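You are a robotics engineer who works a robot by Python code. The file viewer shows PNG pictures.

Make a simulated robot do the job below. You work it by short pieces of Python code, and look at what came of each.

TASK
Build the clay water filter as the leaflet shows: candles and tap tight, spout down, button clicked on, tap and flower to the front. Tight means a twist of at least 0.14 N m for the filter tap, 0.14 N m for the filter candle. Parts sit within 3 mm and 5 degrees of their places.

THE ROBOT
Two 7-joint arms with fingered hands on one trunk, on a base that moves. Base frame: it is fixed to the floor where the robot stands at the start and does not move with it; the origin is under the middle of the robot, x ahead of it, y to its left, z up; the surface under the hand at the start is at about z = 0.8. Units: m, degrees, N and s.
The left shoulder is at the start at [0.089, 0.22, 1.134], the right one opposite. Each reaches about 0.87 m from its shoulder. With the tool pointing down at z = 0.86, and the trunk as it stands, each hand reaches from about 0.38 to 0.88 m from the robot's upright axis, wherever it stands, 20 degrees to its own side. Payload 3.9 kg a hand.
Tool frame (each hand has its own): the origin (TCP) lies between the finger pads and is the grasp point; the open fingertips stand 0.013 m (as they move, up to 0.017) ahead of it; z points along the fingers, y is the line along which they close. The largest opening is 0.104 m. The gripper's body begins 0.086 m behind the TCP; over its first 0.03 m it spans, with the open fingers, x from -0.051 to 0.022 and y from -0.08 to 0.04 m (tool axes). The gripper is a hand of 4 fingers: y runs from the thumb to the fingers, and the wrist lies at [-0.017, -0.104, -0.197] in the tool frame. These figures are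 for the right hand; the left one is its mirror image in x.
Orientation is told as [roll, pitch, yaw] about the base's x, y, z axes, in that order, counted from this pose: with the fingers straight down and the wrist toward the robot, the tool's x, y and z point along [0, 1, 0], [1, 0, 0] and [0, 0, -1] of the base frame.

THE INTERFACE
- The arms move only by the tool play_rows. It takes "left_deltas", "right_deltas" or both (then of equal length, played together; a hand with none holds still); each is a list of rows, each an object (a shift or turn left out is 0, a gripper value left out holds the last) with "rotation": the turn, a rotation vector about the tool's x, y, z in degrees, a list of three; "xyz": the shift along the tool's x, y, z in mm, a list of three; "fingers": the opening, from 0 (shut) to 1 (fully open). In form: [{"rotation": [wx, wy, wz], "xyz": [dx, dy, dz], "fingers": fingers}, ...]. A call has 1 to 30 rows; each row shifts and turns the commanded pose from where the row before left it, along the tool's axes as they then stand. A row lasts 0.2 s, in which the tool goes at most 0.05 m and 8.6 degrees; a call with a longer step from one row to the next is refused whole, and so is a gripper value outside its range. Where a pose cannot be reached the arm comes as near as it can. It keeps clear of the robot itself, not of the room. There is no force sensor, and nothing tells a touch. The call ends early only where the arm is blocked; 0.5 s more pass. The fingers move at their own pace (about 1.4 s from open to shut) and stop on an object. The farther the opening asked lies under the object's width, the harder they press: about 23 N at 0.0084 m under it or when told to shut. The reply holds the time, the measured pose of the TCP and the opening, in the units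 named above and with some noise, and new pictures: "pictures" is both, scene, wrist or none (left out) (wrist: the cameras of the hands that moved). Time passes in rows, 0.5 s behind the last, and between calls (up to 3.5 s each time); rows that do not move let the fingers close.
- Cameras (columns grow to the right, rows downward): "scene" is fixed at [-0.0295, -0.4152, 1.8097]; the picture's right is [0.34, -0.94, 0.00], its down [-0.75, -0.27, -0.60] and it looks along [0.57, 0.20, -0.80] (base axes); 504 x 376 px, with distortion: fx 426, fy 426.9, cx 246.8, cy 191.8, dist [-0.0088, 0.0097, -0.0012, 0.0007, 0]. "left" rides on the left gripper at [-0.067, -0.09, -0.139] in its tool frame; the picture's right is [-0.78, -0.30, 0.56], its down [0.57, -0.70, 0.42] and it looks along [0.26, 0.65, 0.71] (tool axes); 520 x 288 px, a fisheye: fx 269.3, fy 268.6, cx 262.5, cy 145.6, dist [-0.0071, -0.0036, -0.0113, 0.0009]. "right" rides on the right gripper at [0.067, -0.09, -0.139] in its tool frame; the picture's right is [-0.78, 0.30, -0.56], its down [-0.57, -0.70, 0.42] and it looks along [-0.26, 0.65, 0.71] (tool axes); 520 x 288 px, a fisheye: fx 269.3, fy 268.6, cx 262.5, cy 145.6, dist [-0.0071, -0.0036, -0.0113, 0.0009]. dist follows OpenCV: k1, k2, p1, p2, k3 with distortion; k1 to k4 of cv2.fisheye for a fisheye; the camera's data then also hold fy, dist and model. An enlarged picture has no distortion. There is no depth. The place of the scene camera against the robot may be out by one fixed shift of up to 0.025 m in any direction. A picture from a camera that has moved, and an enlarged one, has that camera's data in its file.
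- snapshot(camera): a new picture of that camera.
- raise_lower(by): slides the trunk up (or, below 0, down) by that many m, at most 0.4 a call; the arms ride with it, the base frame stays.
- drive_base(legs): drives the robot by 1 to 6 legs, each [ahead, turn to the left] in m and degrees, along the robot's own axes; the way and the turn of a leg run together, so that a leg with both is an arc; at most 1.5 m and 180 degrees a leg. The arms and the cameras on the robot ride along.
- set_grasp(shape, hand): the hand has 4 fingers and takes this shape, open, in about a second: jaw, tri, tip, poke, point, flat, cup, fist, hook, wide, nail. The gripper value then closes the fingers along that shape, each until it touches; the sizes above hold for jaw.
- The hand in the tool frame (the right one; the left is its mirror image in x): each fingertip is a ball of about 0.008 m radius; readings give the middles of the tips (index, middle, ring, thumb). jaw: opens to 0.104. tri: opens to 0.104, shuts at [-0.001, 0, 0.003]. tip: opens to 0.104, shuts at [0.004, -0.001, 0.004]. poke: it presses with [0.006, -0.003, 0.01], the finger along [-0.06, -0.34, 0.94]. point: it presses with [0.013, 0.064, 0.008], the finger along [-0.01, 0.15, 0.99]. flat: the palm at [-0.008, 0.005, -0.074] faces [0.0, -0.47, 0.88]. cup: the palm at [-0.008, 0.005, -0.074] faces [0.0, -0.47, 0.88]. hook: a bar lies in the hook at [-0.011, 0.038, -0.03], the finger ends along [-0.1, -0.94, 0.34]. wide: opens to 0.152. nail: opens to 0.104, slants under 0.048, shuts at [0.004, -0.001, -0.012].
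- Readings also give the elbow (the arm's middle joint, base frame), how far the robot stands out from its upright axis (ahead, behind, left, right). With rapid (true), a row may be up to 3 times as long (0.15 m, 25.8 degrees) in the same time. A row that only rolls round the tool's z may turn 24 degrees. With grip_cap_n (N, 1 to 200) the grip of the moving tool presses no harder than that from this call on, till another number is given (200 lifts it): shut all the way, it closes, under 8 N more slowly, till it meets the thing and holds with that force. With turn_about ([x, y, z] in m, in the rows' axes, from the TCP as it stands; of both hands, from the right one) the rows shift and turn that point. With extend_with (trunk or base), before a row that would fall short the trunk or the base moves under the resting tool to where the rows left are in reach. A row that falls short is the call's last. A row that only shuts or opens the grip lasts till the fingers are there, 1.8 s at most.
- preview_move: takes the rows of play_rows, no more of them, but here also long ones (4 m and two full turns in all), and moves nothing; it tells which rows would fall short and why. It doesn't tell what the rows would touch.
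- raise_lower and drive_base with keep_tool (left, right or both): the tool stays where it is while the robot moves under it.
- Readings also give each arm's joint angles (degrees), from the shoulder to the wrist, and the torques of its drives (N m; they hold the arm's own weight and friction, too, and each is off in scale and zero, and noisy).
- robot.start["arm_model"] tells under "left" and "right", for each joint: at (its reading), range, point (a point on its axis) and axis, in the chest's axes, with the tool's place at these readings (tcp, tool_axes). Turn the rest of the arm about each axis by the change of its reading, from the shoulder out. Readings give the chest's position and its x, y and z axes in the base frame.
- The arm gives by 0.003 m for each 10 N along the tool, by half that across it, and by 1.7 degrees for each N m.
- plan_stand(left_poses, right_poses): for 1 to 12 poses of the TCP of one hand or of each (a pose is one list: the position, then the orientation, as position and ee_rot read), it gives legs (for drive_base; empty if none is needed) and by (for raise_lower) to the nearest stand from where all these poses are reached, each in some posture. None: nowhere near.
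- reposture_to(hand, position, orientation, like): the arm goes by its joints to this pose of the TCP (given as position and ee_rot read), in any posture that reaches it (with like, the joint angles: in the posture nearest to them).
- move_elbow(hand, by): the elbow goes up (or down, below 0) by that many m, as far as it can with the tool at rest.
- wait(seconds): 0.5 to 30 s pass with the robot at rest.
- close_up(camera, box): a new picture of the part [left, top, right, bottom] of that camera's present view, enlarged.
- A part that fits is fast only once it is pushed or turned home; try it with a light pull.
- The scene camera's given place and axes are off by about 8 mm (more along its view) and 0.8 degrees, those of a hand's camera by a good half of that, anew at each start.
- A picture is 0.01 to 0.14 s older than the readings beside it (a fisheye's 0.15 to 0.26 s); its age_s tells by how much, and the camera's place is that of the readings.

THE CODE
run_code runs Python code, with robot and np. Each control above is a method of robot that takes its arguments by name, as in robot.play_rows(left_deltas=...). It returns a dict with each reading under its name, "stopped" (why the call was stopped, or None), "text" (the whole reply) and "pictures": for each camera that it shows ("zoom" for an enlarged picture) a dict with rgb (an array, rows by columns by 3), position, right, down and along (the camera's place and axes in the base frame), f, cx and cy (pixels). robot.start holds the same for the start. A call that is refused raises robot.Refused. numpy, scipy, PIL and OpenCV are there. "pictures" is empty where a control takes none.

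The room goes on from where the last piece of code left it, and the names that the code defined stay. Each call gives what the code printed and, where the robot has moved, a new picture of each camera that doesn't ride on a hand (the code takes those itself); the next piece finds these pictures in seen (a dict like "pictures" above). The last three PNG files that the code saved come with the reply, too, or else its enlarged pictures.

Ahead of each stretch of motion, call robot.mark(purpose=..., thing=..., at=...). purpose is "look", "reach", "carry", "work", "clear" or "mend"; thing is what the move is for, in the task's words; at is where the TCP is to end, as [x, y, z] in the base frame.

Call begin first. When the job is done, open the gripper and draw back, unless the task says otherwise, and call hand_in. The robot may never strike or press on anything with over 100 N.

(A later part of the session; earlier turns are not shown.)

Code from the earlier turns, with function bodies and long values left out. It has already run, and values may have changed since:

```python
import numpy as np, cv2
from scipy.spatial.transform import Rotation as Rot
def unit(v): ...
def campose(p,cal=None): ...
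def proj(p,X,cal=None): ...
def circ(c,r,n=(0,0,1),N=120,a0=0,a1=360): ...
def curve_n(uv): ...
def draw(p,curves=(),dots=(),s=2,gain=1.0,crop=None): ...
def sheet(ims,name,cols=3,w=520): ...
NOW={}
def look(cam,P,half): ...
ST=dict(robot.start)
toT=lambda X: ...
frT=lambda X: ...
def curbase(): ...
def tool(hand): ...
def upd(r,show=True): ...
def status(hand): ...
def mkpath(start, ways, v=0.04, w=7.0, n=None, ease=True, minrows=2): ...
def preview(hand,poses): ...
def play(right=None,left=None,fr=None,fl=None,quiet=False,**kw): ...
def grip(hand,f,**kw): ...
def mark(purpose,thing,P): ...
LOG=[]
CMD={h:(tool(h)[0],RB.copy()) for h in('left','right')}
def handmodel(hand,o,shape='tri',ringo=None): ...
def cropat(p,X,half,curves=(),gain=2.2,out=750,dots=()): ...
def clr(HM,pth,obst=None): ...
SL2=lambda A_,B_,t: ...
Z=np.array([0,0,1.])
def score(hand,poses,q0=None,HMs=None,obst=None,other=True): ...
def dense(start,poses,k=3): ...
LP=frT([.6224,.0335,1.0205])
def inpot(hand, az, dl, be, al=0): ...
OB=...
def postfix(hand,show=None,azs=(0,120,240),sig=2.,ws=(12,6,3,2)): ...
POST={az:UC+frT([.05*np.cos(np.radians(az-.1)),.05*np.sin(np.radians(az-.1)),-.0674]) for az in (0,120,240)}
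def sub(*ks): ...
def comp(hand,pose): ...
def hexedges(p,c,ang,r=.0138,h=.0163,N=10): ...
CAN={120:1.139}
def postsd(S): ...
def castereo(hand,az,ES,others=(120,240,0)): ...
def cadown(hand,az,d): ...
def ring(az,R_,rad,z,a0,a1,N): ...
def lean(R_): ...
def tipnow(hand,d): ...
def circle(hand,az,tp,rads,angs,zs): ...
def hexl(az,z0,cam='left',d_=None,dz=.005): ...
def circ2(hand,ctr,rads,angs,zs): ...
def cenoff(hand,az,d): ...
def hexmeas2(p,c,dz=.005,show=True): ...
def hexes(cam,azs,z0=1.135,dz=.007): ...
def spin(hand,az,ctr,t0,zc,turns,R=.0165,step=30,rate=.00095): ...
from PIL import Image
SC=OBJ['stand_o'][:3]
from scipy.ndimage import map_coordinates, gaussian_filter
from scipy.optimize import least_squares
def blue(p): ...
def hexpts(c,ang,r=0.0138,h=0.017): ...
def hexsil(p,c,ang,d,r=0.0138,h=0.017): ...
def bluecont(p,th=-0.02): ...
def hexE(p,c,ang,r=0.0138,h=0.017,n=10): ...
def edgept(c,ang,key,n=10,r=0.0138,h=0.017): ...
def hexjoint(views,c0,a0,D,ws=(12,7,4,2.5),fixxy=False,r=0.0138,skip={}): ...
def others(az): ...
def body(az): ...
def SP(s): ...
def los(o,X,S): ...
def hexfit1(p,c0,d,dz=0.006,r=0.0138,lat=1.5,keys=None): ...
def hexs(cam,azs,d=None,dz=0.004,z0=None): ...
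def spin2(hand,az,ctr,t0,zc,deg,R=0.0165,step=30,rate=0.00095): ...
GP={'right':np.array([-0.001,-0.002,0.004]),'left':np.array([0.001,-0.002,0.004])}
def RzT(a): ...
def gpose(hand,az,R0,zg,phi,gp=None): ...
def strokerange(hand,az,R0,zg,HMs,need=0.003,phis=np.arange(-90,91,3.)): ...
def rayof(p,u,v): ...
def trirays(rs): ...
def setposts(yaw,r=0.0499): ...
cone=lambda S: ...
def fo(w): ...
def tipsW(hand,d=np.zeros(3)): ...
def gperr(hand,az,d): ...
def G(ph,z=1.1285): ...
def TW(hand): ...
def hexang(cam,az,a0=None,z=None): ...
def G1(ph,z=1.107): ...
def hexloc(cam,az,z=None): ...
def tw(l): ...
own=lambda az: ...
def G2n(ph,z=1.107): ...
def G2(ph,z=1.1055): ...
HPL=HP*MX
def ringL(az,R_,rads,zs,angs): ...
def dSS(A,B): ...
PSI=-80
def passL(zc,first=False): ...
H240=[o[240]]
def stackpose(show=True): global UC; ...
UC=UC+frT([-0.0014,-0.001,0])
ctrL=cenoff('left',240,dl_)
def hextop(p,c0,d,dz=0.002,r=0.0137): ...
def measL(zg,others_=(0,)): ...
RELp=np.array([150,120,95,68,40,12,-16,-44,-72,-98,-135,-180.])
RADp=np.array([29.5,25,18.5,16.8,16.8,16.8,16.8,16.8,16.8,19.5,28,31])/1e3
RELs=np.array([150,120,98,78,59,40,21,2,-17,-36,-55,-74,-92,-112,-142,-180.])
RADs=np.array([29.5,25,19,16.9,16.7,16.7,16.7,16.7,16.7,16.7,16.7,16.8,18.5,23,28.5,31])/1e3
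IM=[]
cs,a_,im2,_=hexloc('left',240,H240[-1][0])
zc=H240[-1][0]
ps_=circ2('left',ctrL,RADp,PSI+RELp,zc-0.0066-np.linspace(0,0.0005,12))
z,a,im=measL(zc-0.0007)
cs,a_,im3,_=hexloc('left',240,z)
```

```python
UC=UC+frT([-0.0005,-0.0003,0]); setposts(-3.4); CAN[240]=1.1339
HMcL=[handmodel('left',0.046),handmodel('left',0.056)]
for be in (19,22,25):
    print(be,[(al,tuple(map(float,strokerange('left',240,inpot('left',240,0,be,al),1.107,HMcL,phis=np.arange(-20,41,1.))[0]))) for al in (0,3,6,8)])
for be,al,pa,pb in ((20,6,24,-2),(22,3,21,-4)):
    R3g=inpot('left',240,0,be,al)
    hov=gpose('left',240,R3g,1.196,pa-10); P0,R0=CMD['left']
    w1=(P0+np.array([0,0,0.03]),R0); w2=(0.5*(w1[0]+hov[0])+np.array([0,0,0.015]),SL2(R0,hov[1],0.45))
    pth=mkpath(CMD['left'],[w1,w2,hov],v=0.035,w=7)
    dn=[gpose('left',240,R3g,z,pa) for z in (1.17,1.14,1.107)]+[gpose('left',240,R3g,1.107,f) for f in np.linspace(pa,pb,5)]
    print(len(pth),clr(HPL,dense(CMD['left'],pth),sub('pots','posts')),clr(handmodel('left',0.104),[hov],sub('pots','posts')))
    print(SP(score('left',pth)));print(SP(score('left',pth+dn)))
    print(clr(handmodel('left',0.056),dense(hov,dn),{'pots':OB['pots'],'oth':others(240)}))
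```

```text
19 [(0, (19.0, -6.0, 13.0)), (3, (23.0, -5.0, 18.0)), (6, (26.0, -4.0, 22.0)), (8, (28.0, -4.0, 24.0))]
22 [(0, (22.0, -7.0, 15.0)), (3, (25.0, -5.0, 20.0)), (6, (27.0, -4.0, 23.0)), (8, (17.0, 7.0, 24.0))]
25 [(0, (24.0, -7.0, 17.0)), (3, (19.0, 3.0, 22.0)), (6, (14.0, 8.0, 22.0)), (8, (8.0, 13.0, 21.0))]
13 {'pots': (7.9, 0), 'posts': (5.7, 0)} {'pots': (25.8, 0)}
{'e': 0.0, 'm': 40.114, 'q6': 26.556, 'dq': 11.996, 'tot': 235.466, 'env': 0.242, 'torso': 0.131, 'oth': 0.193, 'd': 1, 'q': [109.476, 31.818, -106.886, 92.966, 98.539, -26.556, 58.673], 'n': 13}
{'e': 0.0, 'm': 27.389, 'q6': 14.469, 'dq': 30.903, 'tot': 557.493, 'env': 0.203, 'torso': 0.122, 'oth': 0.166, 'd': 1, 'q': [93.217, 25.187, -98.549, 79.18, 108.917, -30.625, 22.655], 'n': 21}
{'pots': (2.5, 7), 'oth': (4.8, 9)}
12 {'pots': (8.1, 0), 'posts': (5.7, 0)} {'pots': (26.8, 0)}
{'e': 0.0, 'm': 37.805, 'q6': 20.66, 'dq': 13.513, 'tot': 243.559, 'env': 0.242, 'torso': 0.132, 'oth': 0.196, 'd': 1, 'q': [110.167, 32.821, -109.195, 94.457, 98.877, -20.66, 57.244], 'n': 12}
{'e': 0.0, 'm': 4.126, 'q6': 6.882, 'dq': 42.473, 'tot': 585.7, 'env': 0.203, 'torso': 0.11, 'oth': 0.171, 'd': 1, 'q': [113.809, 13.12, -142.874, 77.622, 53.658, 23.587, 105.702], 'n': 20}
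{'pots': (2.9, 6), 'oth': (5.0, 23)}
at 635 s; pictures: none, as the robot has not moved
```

```python
b0=curbase(); print(b0)
for be,al in ((15,8),(15,12),(17,10),(18,8),(17,13),(19,10)):
    R3g=inpot('left',240,0,be,al)
    rg=tuple(map(float,strokerange('left',240,R3g,1.108,HMcL,phis=np.arange(-20,41,1.))[0])); pa,pb=rg[2]-1,rg[1]+1
    hov=gpose('left',240,R3g,1.196,pa-8); P0,R0=CMD['left']
    w1=(P0+np.array([0,0,0.03]),R0); w2=(0.5*(w1[0]+hov[0])+np.array([0,0,0.015]),SL2(R0,hov[1],0.45))
    pth=mkpath(CMD['left'],[w1,w2,hov],v=0.035,w=7)
    dn=[gpose('left',240,R3g,z,pa) for z in (1.17,1.14,1.108)]; st=[gpose('left',240,R3g,1.108,f) for f in np.linspace(pa,pb,6)]
    s=score('left',pth+dn+st); Q=np.array(s['Q'])
    print(be,al,rg,'m %.0f'%s['m'],'start',Q[-6].round(0),'end',Q[-1].round(0),clr(handmodel('left',0.056),dense(hov,dn),{'pots':OB['pots'],'oth':others(240)}))
```

```text
[ 0.001   0.0004 -0.      1.4023]
15 8 (24.0, -2.0, 22.0) m 30 start [ 106.   23. -116.   89.   79.  -24.   82.] end [  95.   24. -100.   80.  102.  -33.   30.] {'pots': (3.7, 7), 'oth': (7.8, 8)}
15 12 (24.0, 2.0, 26.0) m 34 start [ 104.   22. -112.   87.   87.  -30.   77.] end [ 94.  22. -98.  77. 102. -39.  32.] {'pots': (3.7, 6), 'oth': (4.0, 8)}
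17 10 (26.0, -1.0, 25.0) m 32 start [ 105.   23. -114.   89.   82.  -25.   81.] end [ 93.  23. -97.  77. 104. -37.  27.] {'pots': (3.8, 4), 'oth': (4.7, 8)}
18 8 (28.0, -4.0, 24.0) m 30 start [ 105.   24. -116.   90.   76.  -22.   87.] end [ 92.  24. -96.  77. 107. -35.  22.] {'pots': (3.5, 6), 'oth': (5.7, 8)}
17 13 (23.0, 2.0, 25.0) m 36 start [ 103.   23. -111.   86.   91.  -29.   71.] end [ 92.  22. -95.  75. 104. -41.  29.] {'pots': (4.5, 4), 'oth': (3.9, 8)}
19 10 (28.0, -3.0, 25.0) m 31 start [ 105.   24. -115.   89.   83.  -23.   81.] end [ 91.  23. -94.  75. 108. -39.  20.] {'pots': (4.0, 4), 'oth': (4.0, 8)}
at 635 s; pictures: none, as the robot has not moved
```

```python
R3g=inpot('left',240,0,17,10); PA,PB=23,-1
hov=comp('left',gpose('left',240,R3g,1.196,PA-8)); P0,R0=CMD['left']
w1=(P0+np.array([0,0,0.03]),R0); w2=(0.5*(w1[0]+hov[0])+np.array([0,0,0.015]),SL2(R0,hov[1],0.45))
pth=mkpath(CMD['left'],[w1,w2,hov],v=0.035,w=7)
print(clr(HPL,dense(CMD['left'],pth),sub('pots','posts')),clr(handmodel('left',0.104),[hov],sub('pots','posts')))
mark('reach','filter candle (right front), to tighten it',gpose('left',240,R3g,1.108,PA)[0])
play(left=pth,settle=0,quiet=True)
r=robot.set_grasp(shape='tri',hand='left'); upd(r,False)
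a1=gpose('left',240,R3g,1.180,PA-6); a2=gpose('left',240,R3g,1.150,PA-3)
pth=mkpath(CMD['left'],[comp('left',a1),comp('left',a2)],n=7)
print([min(v[0] for v in clr(handmodel('left',max(0.056,0.104-0.0145*max(0,i-0.5))),[p_],sub('pots','posts')).values()) for i,p_ in enumerate(pth)])
play(left=pth,fl=fo(0.056))
NOW.clear()
D={c_:postfix(c_,azs=()) for c_ in ('scene','left')}
vs=[(c_,look(c_,np.r_[POST[240][:2],1.126],0.03)) for c_ in ('left',)]
cs,a_,im,d_=hexloc('left',240)
P_,R_=tool('left'); e_=P_+R_@GP['left']-cs; print('grip centre - hex',toT(e_).round(4))
T_=tipsW('left',D['left'])[[0,1,3]]+D['scene']; p=look('scene',np.r_[POST[240][:2],1.15],0.065); o_=campose(p)[0]
sheet([im,cropat(p,np.r_[POST[240][:2],1.15],0.06,[circ(t,0.0075,unit(o_-t),N=30) for t in T_])],'v.png',cols=2,w=550)
```

```text
{'pots': (7.9, 0), 'posts': (5.7, 0)} {'pots': (20.4, 0)}
[17.5, 12.7, 9.9, 10.3, 7.0, 5.7, 5.6]
left t 640.6 T [ 0.5935 -0.0075  1.1519] err(mm,T) [-0.2  0.1 -0.8] rot(T) [ 0.17  0.24 -0.44] open 0.0562 
   q [120.7, 18.0, -124.0, 87.1, 121.5, -17.1, 54.3] tau [19.33, 8.99, 4.26, -4.85, -0.64, 0.63, 0.02] elbow [0.3  0.23 1.55] chest 1.4008
pot seen shifted by (T mm) [-0.1 -0.1 -0.4] [(146, 0.06)]
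pot seen shifted by (T mm) [ 1.5  0.1 -2.3] [(126, 0.14)]
pot seen shifted by (T mm) [ 1.5  0.1 -2.3] [(126, 0.13)]
left hex 240 ang 38.3 offset [-0.4  0.1  0. ] res 0.21
grip centre - hex [-0.0007 -0.0004  0.0166]
at 641 s; pictures: scene, v.png
```

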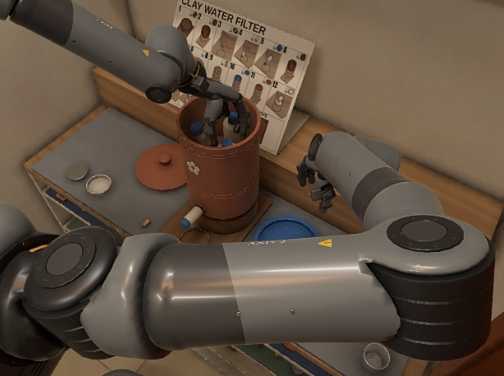

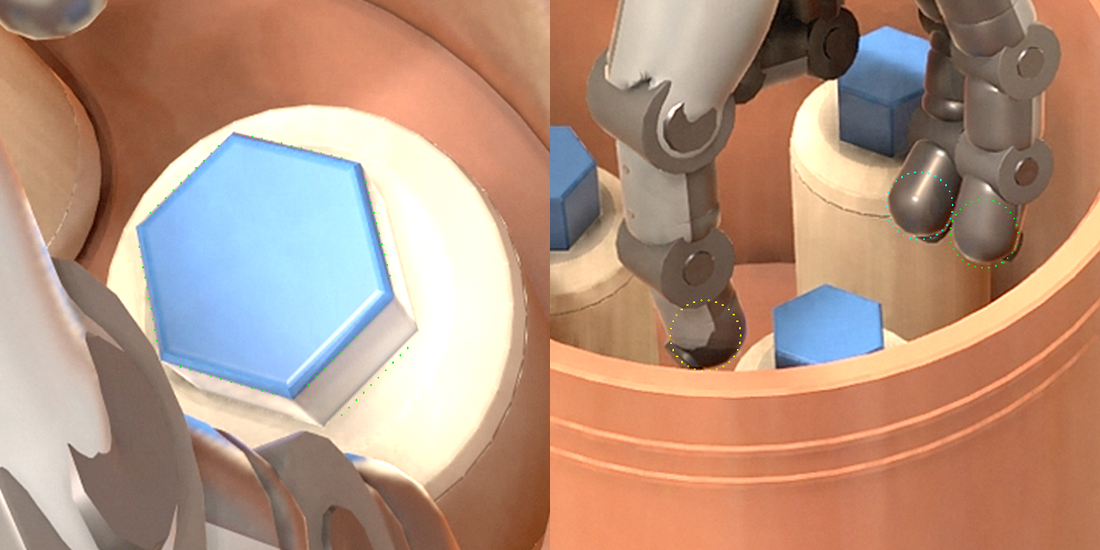

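```python
off3=CMD['left'][0]-a2[0]-np.r_[e_[:2],0.0005]; print(toT(off3))
def G3(ph,z=1.1075): P_,R_=gpose('left',240,R3g,z,ph); return (P_+off3,R_)
dn=mkpath(CMD['left'],[G3(PA-1,1.128),G3(PA)],n=5); st=[G3(PA+(PB-PA)*t) for t in (0.1,0.27,0.46,0.65,0.82,0.94,1.0)]
s=score('left',dn+st); print(np.round(s['Q']))
preview('left',dn+st)
```

```text
[ 0.0012  0.0001 -0.0015]
[[ 121.   18. -124.   87.  122.  -17.   54.]
 [ 121.   17. -125.   87.  120.  -16.   57.]
 [ 121.   16. -127.   87.  118.  -14.   60.]
 [ 121.   14. -129.   87.  117.  -12.   64.]
 [ 121.   12. -131.   86.  116.  -10.   66.]
 [ 120.   12. -131.   86.  114.   -9.   68.]
 [ 117.   14. -128.   86.  112.  -12.   65.]
 [ 112.   18. -122.   85.  110.  -17.   57.]
 [ 107.   20. -115.   83.  109.  -22.   47.]
 [ 103.   22. -110.   80.  110.  -27.   38.]
 [  99.   22. -105.   78.  111.  -31.   30.]
 [  97.   22. -102.   77.  111.  -33.   25.]
 [  96.   22. -100.   76.  111.  -35.   23.]]
preview: every row is in reach
left
at 641 s; pictures: scene
```

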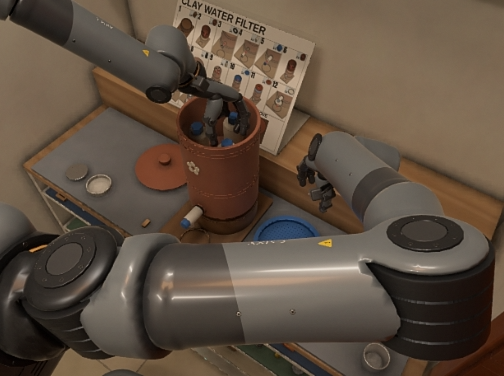

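```python
r=robot.move_elbow(hand='left',by=-0.07); upd(r,False); status('left')
s=score('left',dn+st); print(np.round(s['Q'])[[4,5,8,-1]], s['torso'])
mark('reach','filter candle (right front), its cap',G3(PA)[0])
play(left=dn,settle=0,quiet=True)
P_,R_=tool('left'); print('grip centre - hex',toT(P_+R_@GP['left']-cs).round(4))
def lastL(h='left'): status(h); return [l for l in LOG if l[0]==h][-1]
def roterr(h):
    P_,R_=tool(h); return np.degrees(Rot.from_matrix(R_@CMD[h][1].T).as_rotvec()[2]).round(2)
grip('left',0.0,grip_cap_n=12)
Lg=LOG[-1]; rg_=roterr('left')
mark('work','filter candle (right front): screw it tight',G3(PB)[0])
play(left=st); La=LOG[-1]; ra_=roterr('left')
print(tw(Lg),tw(La),rg_,ra_,ST['left_fingertips'])
cs,a_,im,d_=hexloc('left',240); im.save('v.png')
```

```text
left t 641.9 T [ 0.5939 -0.0067  1.1528] err(mm,T) [0.3 1.  0.1] rot(T) [ 0.1   0.24 -0.5 ] open 0.0562 
   q [102.5, 27.9, -104.6, 89.5, 88.9, -33.0, 66.6] tau [19.64, 6.74, 7.96, -2.84, -0.76, 0.57, -0.04] elbow [0.31 0.31 1.49] chest 1.4034
[[  98.   26. -106.   88.   79.  -32.   76.]
 [  97.   26. -106.   88.   78.  -32.   76.]
 [  94.   25. -101.   84.   90.  -33.   52.]
 [  89.   23.  -92.   76.  100.  -40.   26.]] 0.1368039115538451
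grip centre - hex [-0.0006  0.001  -0.0254]
left t 645.5 T [ 0.5939 -0.0072  1.1092] err(mm,T) [-0.5 -0.1 -0.6] rot(T) [-0.12 -0.01 -0.37] open 0.0391 
   q [99.1, 25.3, -108.2, 88.2, 79.5, -29.7, 76.6] tau [19.57, 7.03, 6.45, -2.2, -0.59, 0.42, 0.07] elbow [0.31 0.3  1.47] chest 1.4032
   tips [[-0.0091, 0.0248, 0.0039], [0.0105, 0.0264, 0.0037], [0.0293, -0.0057, -0.0633], [0.0, -0.0323, 0.0028]]
left t 647.4 T [ 0.5914 -0.0092  1.1103] err(mm,T) [-2.7 -1.   0.5] rot(T) [ 0.18  0.05 -0.35] open 0.0391 
   q [90.9, 23.1, -94.3, 76.5, 102.9, -38.7, 24.7] tau [20.6, 6.91, 6.7, -0.86, -0.53, -0.09, -0.07] elbow [0.31 0.3  1.43] chest 1.4032
0.028444778954250592 0.13345462972980635 -0.37 -0.35 [[-0.0091, 0.0248, 0.0039], [0.0105, 0.0264, 0.0037], [0.0304, -0.0045, -0.0636], [0.0, -0.0323, 0.0028]]
pot seen shifted by (T mm) [-0.7 -1.1 -1. ] [(127, 0.15)]
left hex 240 ang 14.6 offset [-0.3  0.   0. ] res 0.72
at 647 s; pictures: scene, v.png
```

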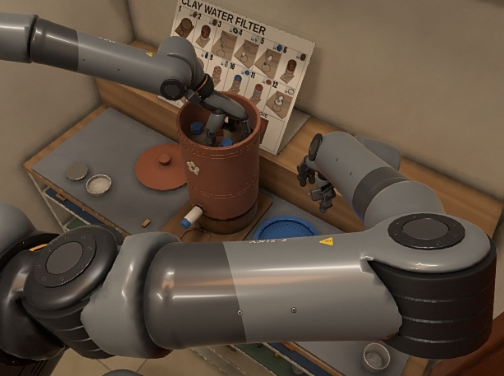

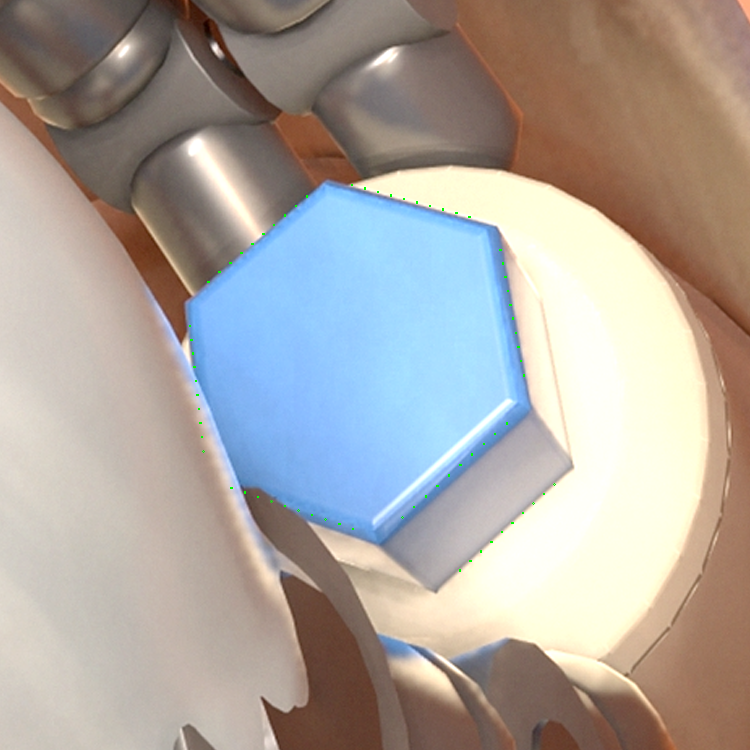

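```python
def G3(ph,z=1.1075):
    P_,R_=gpose('left',240,R3g,z,ph); return (P_+off3+frT([-0.0016,-0.0006,0])*(PA-ph)/(PA-PB),R_)
ANG=[a_]
def strokeL(pb=PB,cap=12):
    pe=LASTPH[0]
    play(left=[CMD['left']]*2+[G3(pe+(PA-pe)*t) for t in (0.15,0.42,0.7,0.92,1.0)],fl=fo(0.054),settle=0,quiet=True)
    grip('left',0.0,grip_cap_n=cap); Lg=LOG[-1]; rg_=roterr('left')
    play(left=[G3(PA+(pb-PA)*t) for t in (0.12,0.32,0.55,0.77,0.93,1.0)]); La=LOG[-1]; LASTPH[0]=pb
    print('tw',round(tw(Lg),3),round(tw(La),3),'rot',rg_,roterr('left'),ST['left_fingertips'])
    cs,a_,im,d_=hexloc('left',240); ANG.append(a_); dl=(ANG[-2]-ANG[-1])%60; print('turned %.1f of %.0f'%(dl,PA-pb))
    return dl,im
LASTPH=[PB]
for k in range(4):
    dl,im=strokeL()
    if dl<20.5 or dl>40: break
im.save('v.png')
```

```text
left t 651.5 T [ 0.5921 -0.0073  1.1087] err(mm,T) [-2.3 -0.1 -1. ] rot(T) [-0.11  0.11 -0.28] open 0.0377 
   q [101.2, 24.8, -110.3, 88.4, 81.0, -28.2, 77.4] tau [20.25, 7.48, 7.25, -2.7, -0.61, 0.37, -0.02] elbow [0.31 0.3  1.47] chest 1.4011
   tips [[-0.0092, 0.0251, 0.0044], [0.0106, 0.0259, 0.0049], [0.0299, -0.0067, -0.0602], [0.0003, -0.0314, 0.0033]]
left t 653.3 T [ 0.5929 -0.0086  1.109 ] err(mm,T) [ 0.4  0.2 -0.8] rot(T) [ 0.02 -0.19 -0.01] open 0.0377 
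   q [92.6, 23.5, -96.3, 77.7, 104.2, -37.0, 25.5] tau [20.04, 5.85, 8.14, -0.39, -0.17, 0.1, 0.08] elbow [0.31 0.3  1.43] chest 1.401
tw 0.119 0.053 rot -0.28 -0.01 [[-0.0092, 0.0251, 0.0044], [0.0106, 0.0259, 0.0049], [0.0296, -0.0052, -0.0642], [0.0003, -0.0314, 0.0033]]
pot seen shifted by (T mm) [ 1.4 -0.7 -1.8] [(123, 0.18)]
left hex 240 ang 51.9 offset [-0.3  0.1  0. ] res 0.5
turned 22.7 of 24
left t 657.4 T [ 0.5923 -0.0066  1.1106] err(mm,T) [-2.1  0.6  0.9] rot(T) [ 0.16  0.07 -0.43] open 0.0393 
   q [103.9, 23.7, -113.4, 88.3, 83.7, -25.7, 77.6] tau [19.77, 7.16, 7.01, -3.2, -0.72, 0.42, 0.0] elbow [0.31 0.29 1.48] chest 1.4006
   tips [[-0.0087, 0.025, 0.0037], [0.0109, 0.0257, 0.004], [0.0302, -0.0077, -0.0605], [0.0008, -0.0312, 0.0022]]
left t 659.2 T [ 0.5925 -0.008   1.1101] err(mm,T) [0.  0.8 0.4] rot(T) [-0.09  0.07 -0.17] open 0.0389 
   q [93.0, 23.4, -96.7, 77.3, 105.6, -36.8, 24.6] tau [19.17, 4.79, 7.48, 0.46, 0.08, 0.06, 0.05] elbow [0.32 0.3  1.44] chest 1.4014
tw 0.12 0.137 rot -0.43 -0.17 [[-0.0088, 0.0264, 0.0033], [0.0108, 0.0272, 0.0039], [0.0296, -0.0049, -0.0637], [0.0011, -0.03, 0.0032]]
pot seen shifted by (T mm) [ 1.6 -0.2 -1. ] [(126, 0.16)]
left hex 240 ang 23.1 offset [-0.4  0.1  0. ] res 0.61
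turned 28.8 of 24
left t 663.0 T [ 0.5921 -0.0079  1.1101] err(mm,T) [-2.3 -0.8  0.4] rot(T) [ 0.24  0.09 -0.21] open 0.0417 
   q [106.0, 22.8, -115.9, 88.5, 84.9, -23.6, 78.9] tau [20.43, 7.74, 7.16, -3.57, -0.66, 0.48, 0.1] elbow [0.31 0.28 1.49] chest 1.4024
   tips [[-0.0091, 0.027, 0.0042], [0.0115, 0.0267, 0.0045], [0.0306, -0.0066, -0.0556], [0.0, -0.0314, 0.0039]]
left t 664.8 T [ 0.592  -0.0085  1.1103] err(mm,T) [-0.5  0.3  0.5] rot(T) [ 0.03 -0.1  -0.19] open 0.0387 
   q [93.8, 23.2, -97.7, 77.3, 106.7, -36.2, 24.4] tau [19.47, 5.02, 8.01, -0.16, -0.08, 0.0, -0.02] elbow [0.32 0.3  1.44] chest 1.4022
tw 0.028 0.182 rot -0.21 -0.19 [[-0.0087, 0.026, 0.0041], [0.0115, 0.0267, 0.0045], [0.0299, -0.0051, -0.0637], [0.001, -0.0302, 0.0029]]
pot seen shifted by (T mm) [ 0.6 -1.  -1. ] [(124, 0.17)]
left hex 240 ang 0.9 offset [-0.3  0.   0. ] res 0.54
turned 22.2 of 24
left t 668.6 T [ 0.5908 -0.0075  1.1097] err(mm,T) [-3.6 -0.4 -0. ] rot(T) [ 0.03  0.32 -0.4 ] open 0.0403 
   q [107.2, 21.9, -117.7, 88.3, 86.7, -21.9, 78.6] tau [19.52, 7.77, 6.2, -4.61, -0.67, 0.48, 0.14] elbow [0.31 0.28 1.5 ] chest 1.4039
   tips [[-0.0086, 0.0271, 0.0045], [0.0106, 0.028, 0.0037], [0.0305, -0.0073, -0.057], [-0.0002, -0.0302, 0.0031]]
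left t 670.3 T [ 0.5921 -0.0074  1.1091] err(mm,T) [-0.3  1.3 -0.6] rot(T) [ 0.21 -0.17 -0.16] open 0.0382 
   q [94.3, 22.9, -98.7, 77.4, 107.1, -35.4, 24.6] tau [19.92, 4.44, 8.54, -0.51, -0.05, 0.59, 0.02] elbow [0.32 0.3  1.44] chest 1.4044
tw -0.009 0.254 rot -0.4 -0.16 [[-0.0086, 0.0271, 0.0045], [0.0106, 0.028, 0.0037], [0.0298, -0.0054, -0.0638], [0.0007, -0.0286, 0.0033]]
pot seen shifted by (T mm) [ 1.9 -0.4 -1.8] [(120, 0.19)]
left hex 240 ang 36.2 offset [-0.5  0.   0. ] res 0.71
turned 24.7 of 24
at 670 s; pictures: scene, v.png
```

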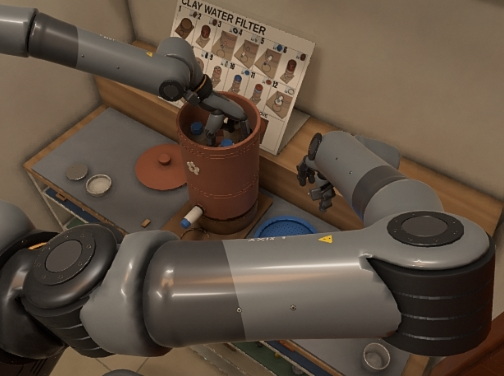

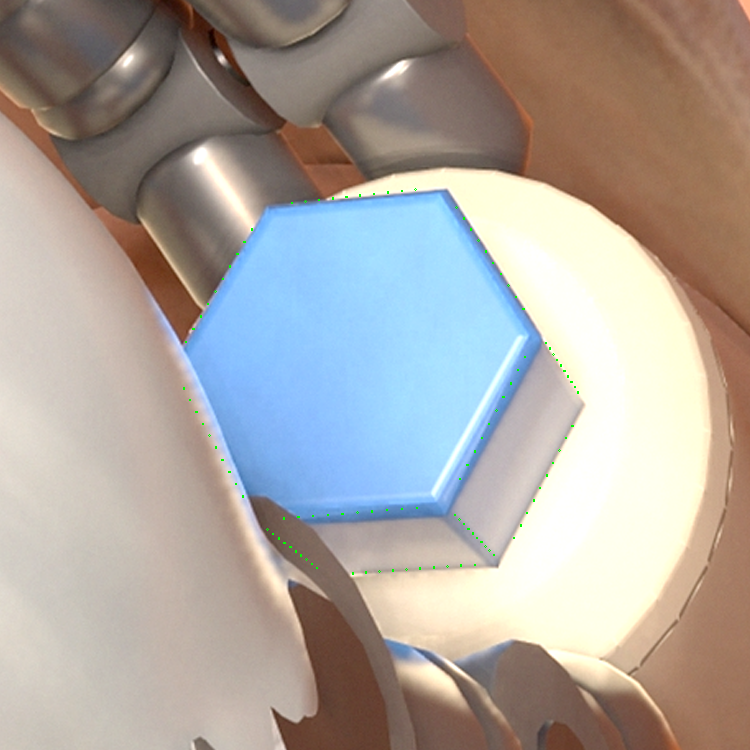

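```python
z,a,im0=measL(1.1333,())
for k in range(3):
    dl,im=strokeL()
    if dl<19.5 or dl>40: break
z,a,im1=measL(1.1333,())
sheet([im0,im,im1],'v.png',cols=3,w=400)
```

```text
pot seen shifted by (T mm) [-0.1 -0.1 -0.6] [(166, 0.07)]
240 z 1.1334 ang 38.6 side 0.1
left t 674.6 T [ 0.5928 -0.0071  1.11  ] err(mm,T) [-1.6  0.   0.3] rot(T) [ 0.08  0.22 -0.29] open 0.0378 
   q [109.5, 20.7, -120.1, 88.3, 89.4, -19.7, 78.7] tau [19.78, 8.49, 6.53, -4.85, -0.75, 0.54, 0.1] elbow [0.31 0.27 1.51] chest 1.4031
   tips [[-0.009, 0.0258, 0.004], [0.0109, 0.027, 0.0039], [0.0302, -0.0072, -0.0624], [0.0001, -0.0301, 0.0024]]
left t 676.3 T [ 0.5913 -0.0075  1.1093] err(mm,T) [-1.2  1.3 -0.4] rot(T) [ 0.19 -0.07 -0.1 ] open 0.0374 
   q [94.9, 22.8, -99.2, 77.2, 108.2, -35.2, 24.3] tau [21.11, 5.4, 9.64, -0.78, -0.25, 1.0, 0.06] elbow [0.32 0.3  1.44] chest 1.4029
tw 0.059 0.239 rot -0.29 -0.1 [[-0.009, 0.0258, 0.004], [0.0109, 0.027, 0.0039], [0.0297, -0.0046, -0.0638], [0.0001, -0.0301, 0.0024]]
pot seen shifted by (T mm) [ 0.4 -0.5 -1.5] [(131, 0.21)]
left hex 240 ang 13.4 offset [-0.6 -0.   0. ] res 0.54
turned 22.8 of 24
left t 680.9 T [ 0.5913 -0.0085  1.1089] err(mm,T) [-3.1 -1.4 -0.9] rot(T) [ 0.11  0.19 -0.41] open 0.0403 
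   q [111.1, 19.6, -121.9, 88.2, 91.2, -18.0, 78.7] tau [19.62, 8.38, 5.2, -4.13, -0.66, 0.51, 0.05] elbow [0.31 0.26 1.51] chest 1.4029
   tips [[-0.0087, 0.027, 0.0038], [0.0109, 0.0288, 0.004], [0.0301, -0.0071, -0.0559], [-0.0003, -0.0302, 0.0026]]
left t 682.8 T [ 0.5915 -0.0088  1.1091] err(mm,T) [-1.  -0.  -0.7] rot(T) [ 0.33 -0.17  0.24] open 0.0398 
   q [95.7, 22.6, -100.3, 77.4, 108.7, -34.4, 25.0] tau [20.7, 5.6, 8.87, -1.01, -0.34, 0.56, 0.0] elbow [0.32 0.29 1.45] chest 1.4025
tw 0.098 0.21 rot -0.41 0.24 [[-0.0096, 0.0265, 0.0035], [0.0112, 0.0274, 0.0039], [0.0299, -0.0046, -0.0657], [-0.0019, -0.0304, 0.0025]]
pot seen shifted by (T mm) [ 1.2 -0.8 -1.5] [(123, 0.2)]
left hex 240 ang 58.9 offset [-0.9  0.3  0. ] res 0.65
turned 14.5 of 24
pot seen shifted by (T mm) [-0.1 -0.1 -0.7] [(165, 0.09)]
240 z 1.1333 ang 59.1 side 0.0
at 683 s; pictures: scene, v.png
```

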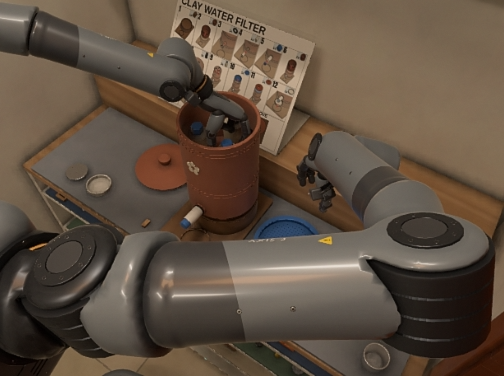

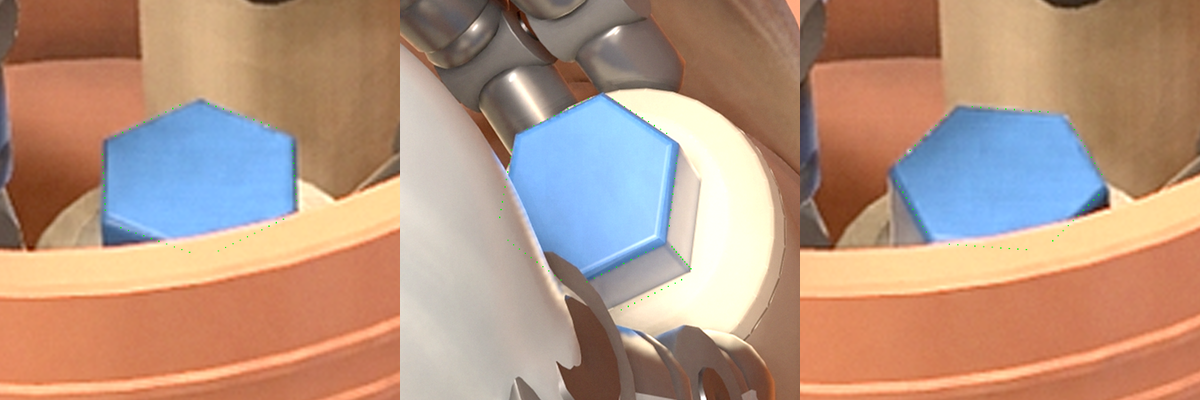

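```python
dl,im=strokeL(pb=PA-17,cap=13)
ra_=roterr('left'); La=LOG[-1]
mark('clear','filter candle (right front)',CMD['left'][0])
grip('left',fo(0.055)); print('give',ra_-roterr('left'),'tw',tw(La)-tw(LOG[-1]))
cs,a_,im,d_=hexloc('left',240)
z,a,im1=measL(1.1333,())
sheet([im,im1],'v.png',cols=2,w=400)
```

```text
left t 686.9 T [ 0.5919 -0.0074  1.1109] err(mm,T) [-2.5 -0.3  1.2] rot(T) [ 0.04  0.07 -0.24] open 0.0391 
   q [112.5, 18.9, -123.4, 88.5, 92.0, -16.7, 79.6] tau [20.14, 8.57, 5.44, -4.38, -0.39, 0.4, -0.03] elbow [0.31 0.26 1.52] chest 1.402
   tips [[-0.0086, 0.027, 0.0041], [0.0113, 0.0288, 0.004], [0.0304, -0.0073, -0.0596], [0.0004, -0.0287, 0.0035]]
left t 688.7 T [ 0.592  -0.0077  1.11  ] err(mm,T) [-1.1  0.6  0.2] rot(T) [ 0.36 -0.2   0.78] open 0.0391 
   q [100.7, 22.8, -107.4, 81.6, 105.2, -28.1, 39.9] tau [21.35, 5.28, 7.8, -0.85, -0.64, 1.15, -0.19] elbow [0.32 0.29 1.47] chest 1.4024
tw 0.122 0.506 rot -0.24 0.78 [[-0.0086, 0.027, 0.0041], [0.0109, 0.0266, 0.003], [0.0301, -0.0042, -0.0651], [-0.003, -0.0291, 0.0029]]
pot seen shifted by (T mm) [ 1.3 -0.7 -1. ] [(130, 0.23)]
left hex 240 ang 54.8 offset [-1.   0.4  0. ] res 0.63
turned 4.1 of 17
left t 690.1 T [ 0.5897 -0.0096  1.1086] err(mm,T) [-3.4 -1.2 -1.1] rot(T) [ 0.16  0.02 -0.12] open 0.0551 
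   q [100.2, 22.8, -106.6, 81.4, 105.8, -28.6, 38.3] tau [20.0, 7.91, 7.36, -2.89, -0.71, 0.59, 0.0] elbow [0.32 0.29 1.47] chest 1.4024
   tips [[-0.0096, 0.0353, 0.0033], [0.0114, 0.0369, 0.0041], [0.0305, -0.0072, -0.0549], [-0.001, -0.0361, 0.003]]
give 0.9 tw 0.3748822447986512
pot seen shifted by (T mm) [ 0.6 -0.1 -2.2] [(107, 0.17)]
left hex 240 ang 53.9 offset [-0.8  0.   0. ] res 0.46
pot seen shifted by (T mm) [-0.1 -0.2 -0.7] [(167, 0.08)]
240 z 1.1332 ang 55.4 side 0.2
at 690 s; pictures: scene, v.png
```

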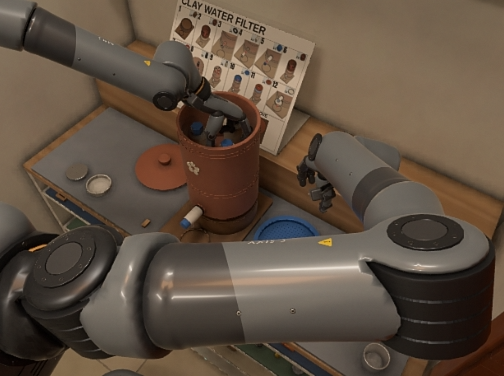

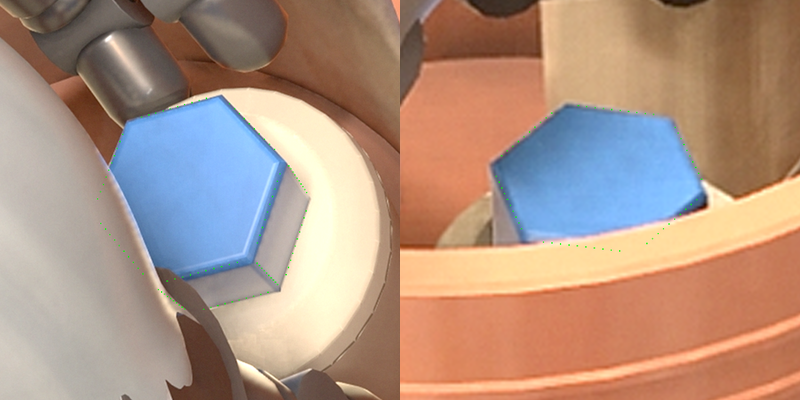

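```python
NOW.clear()
CAN[240]=1.1333
pS=look('scene',SC+np.array([0,0,0.03]),0.125); pR=look('right',SC+np.array([0,0,0.05]),0.14)
a=draw(pS,s=2,gain=2.2); b=draw(pR,s=2,gain=2.2)
W=Image.new('RGB',(1040,a.height+b.height)); W.paste(a,(0,0)); W.paste(b,(0,a.height)); W.save('v.png')
print(toT(SC),toT(UC),toT(LP))
```

```text
[0.6204 0.0334 0.8883] [0.618  0.0347 1.1606] [0.6224 0.0335 1.0205]
at 690 s; pictures: v.png
```

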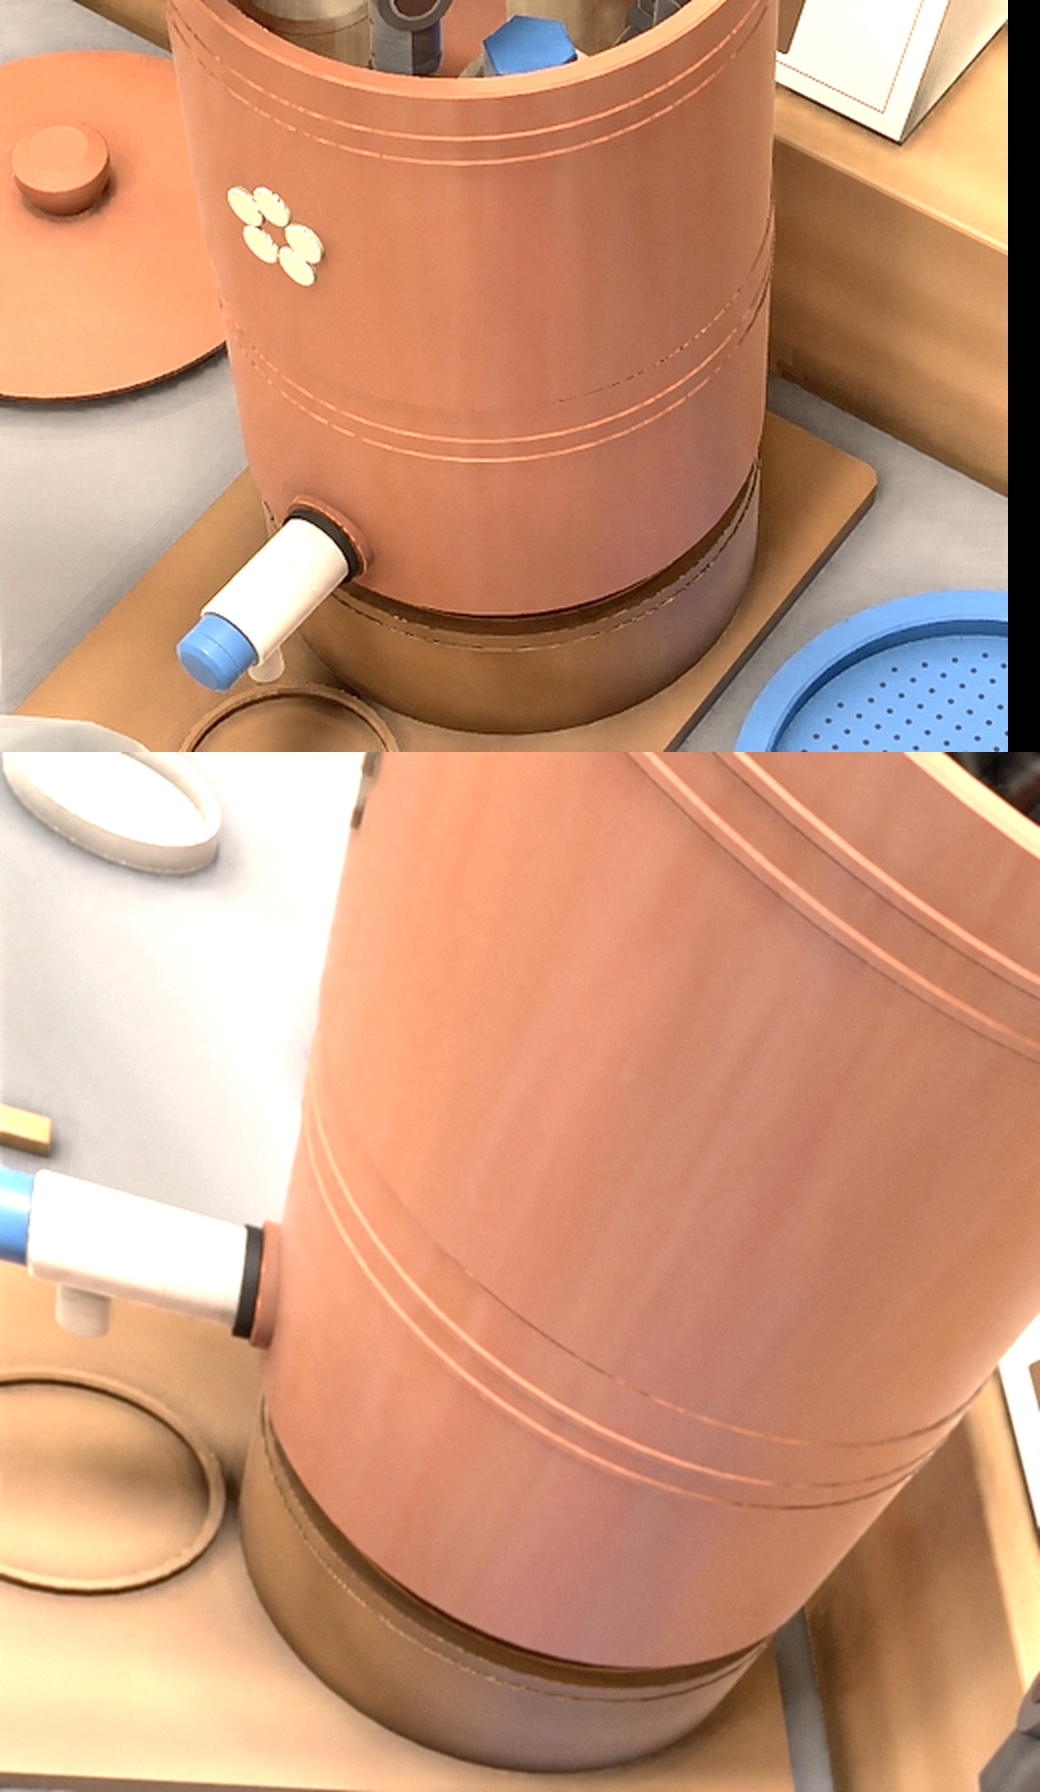

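```python
pS1=look('scene',SC+np.array([0,0,0.0]),0.105); pR1=look('right',SC+np.array([0,0,0.0]),0.115)
def arcT(c,r,z,a0,a1,N=60):
    t=np.radians(np.linspace(a0,a1,N)); return np.array([np.r_[c[:2],0]+frT([r*np.cos(x),r*np.sin(x),z]) for x in t])
cvs=[arcT(SC,0.0886,0.825,130,350),arcT(SC,0.0886,0.8883,130,350),arcT(UC,0.088,0.90,130,350),arcT(UC,0.0917,1.0205,130,350),arcT(SC,0.0886,0.875,130,350)]
a=draw(pS1,cvs,s=2,gain=2.2); b=draw(pR1,cvs,s=2,gain=2.2)
W=Image.new('RGB',(1040,a.height+b.height)); W.paste(a,(0,0)); W.paste(b,(0,a.height)); W.save('v.png')
```

```text
at 690 s; pictures: v.png
```

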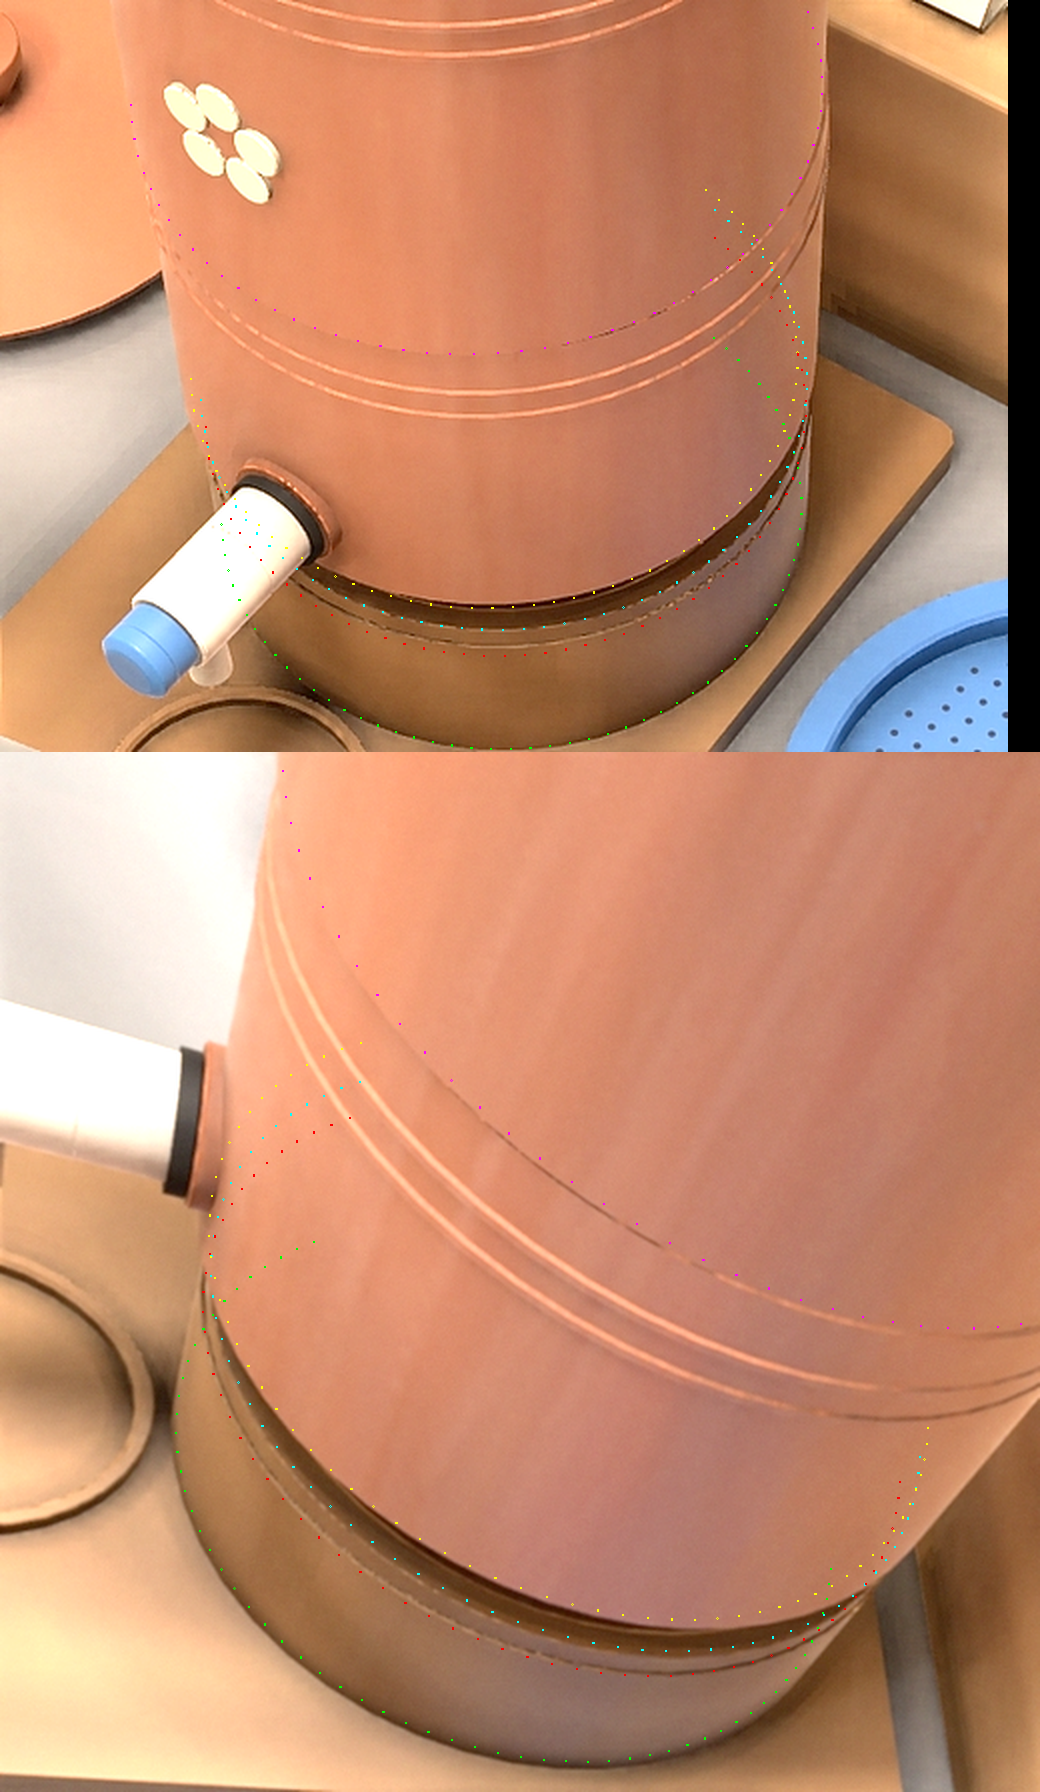

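```python
def lum(p,sig=1.0):
    k=('lum',sig)
    if k not in p: p[k]=gaussian_filter(np.log(p['rgb'].astype(float).sum(-1)+15),sig)
    return p[k]
def sedge(p,uv,nn,w,sign,th=0.01):
    s=np.arange(-w,w+.01,0.2); L=lum(p); H_,W_=L.shape
    q=uv[None]+s[:,None,None]*nn[None]
    f=lambda q:map_coordinates(L,[q[...,1],q[...,0]],order=1,mode='nearest')
    g=f(q+0.5*nn)-f(q-0.5*nn)
    g=np.abs(g) if sign==0 else g*sign
    i=g.argmax(0); ok=(i>0)&(i<len(s)-1)&(g.max(0)>th)&(uv[:,0]>4)&(uv[:,0]<W_-4)&(uv[:,1]>4)&(uv[:,1]<H_-4)
    return uv+s[i][:,None]*nn,ok
def stackfit(views,show=True):
    # x: stand dx,dy; pot dx,dy; r_base; r_top,z_top; r_pb,z_pb; r_sil; cam shifts
    x0=np.r_[0,0,toT(UC-SC)[:2]*1e3,88.6,88.6,888.3,89,899,91.7,np.zeros(3*len(views))]
    def curves(x,k,p,rg):
        d=x[10+3*k:13+3*k]/1e3; s=SC+frT(np.r_[x[0:2],0])/1e3+d; c=SC+frT(np.r_[x[2:4],0])/1e3+d; o=campose(p)[0]
        out=[('base',arcT(s,x[4]/1e3,0.825+d[2],*rg['base']),+1),('top',arcT(s,x[5]/1e3,x[6]/1e3+d[2],*rg['top']),+1),('pb',arcT(c,x[7]/1e3,x[8]/1e3+d[2],*rg['top']),-1)]
        for sd in (1,-1):
            w=(o-c)*[1,1,0]; L=np.linalg.norm(w); w/=L; r=x[9]/1e3; al=np.arccos(r/L); u=np.cos(al)*w+sd*np.sin(al)*np.cross(Z,w)
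            out.append(('sil',np.array([np.r_[(c+r*u)[:2],z+d[2]] for z in np.linspace(0.945,0.995,25)]),0))
        return out
    x=x0.copy()
    for w in (7,5,3,2):
        ob=[]
        for k,(p,rg) in enumerate(views):
            for j,(nm,X,sg) in enumerate(curves(x,k,p,rg)):
                uv=proj(p,X); nn=curve_n(uv)
                if nm!='sil':
                    dn=proj(p,X-[0,0,0.002])-uv; nn=nn*np.sign((nn*dn).sum(1).mean())
                q,ok=sedge(p,uv,nn,w,sg); ob.append((k,j,q,nn,ok))
        def f(y):
            C=[curves(y,k,p,rg) for k,(p,rg) in enumerate(views)]
            R=[(((proj(views[k][0],C[k][j][1])-q)*nn).sum(1))[ok] for k,j,q,nn,ok in ob]
            return np.concatenate(R+[y[10:13]*3,y[13:]*0.3,(y[4:10]-x0[4:10])*0.2])
        s=least_squares(f,x,loss='soft_l1',f_scale=0.4); x=s.x
    print('stand',x[:2].round(2),'pot',x[2:4].round(2),'pot-stand',(x[2:4]-x[:2]).round(2),'dims',x[4:10].round(1),'cams',x[10:].round(1),'res',np.median(abs(s.fun)).round(2),[int(o[4].sum()) for o in ob])
    return x,[draw(p,[c[1] for c in curves(x,k,p,rg)],s=2,gain=2.2) for k,(p,rg) in enumerate(views)]
RG={'scene':dict(base=(195,295),top=(192,288)),'right':dict(base=(190,325),top=(195,325))}
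x,ims=stackfit([(pS1,RG['scene']),(pR1,RG['right'])])
W=Image.new('RGB',(1040,sum(i.height for i in ims))); W.paste(ims[0],(0,0)); W.paste(ims[1],(0,ims[0].height)); W.save('v.png')
```

```text
stand [2.05 1.17] pot [0.22 1.5 ] pot-stand [-1.83  0.33] dims [ 91.   89.  886.2  92.3 905.1  92.4] cams [ 0.   0.   0.  -1.4 -1.   0.5] res 0.22 [46, 60, 60, 25, 19, 50, 53, 60, 13, 19]
at 690 s; pictures: v.png
```

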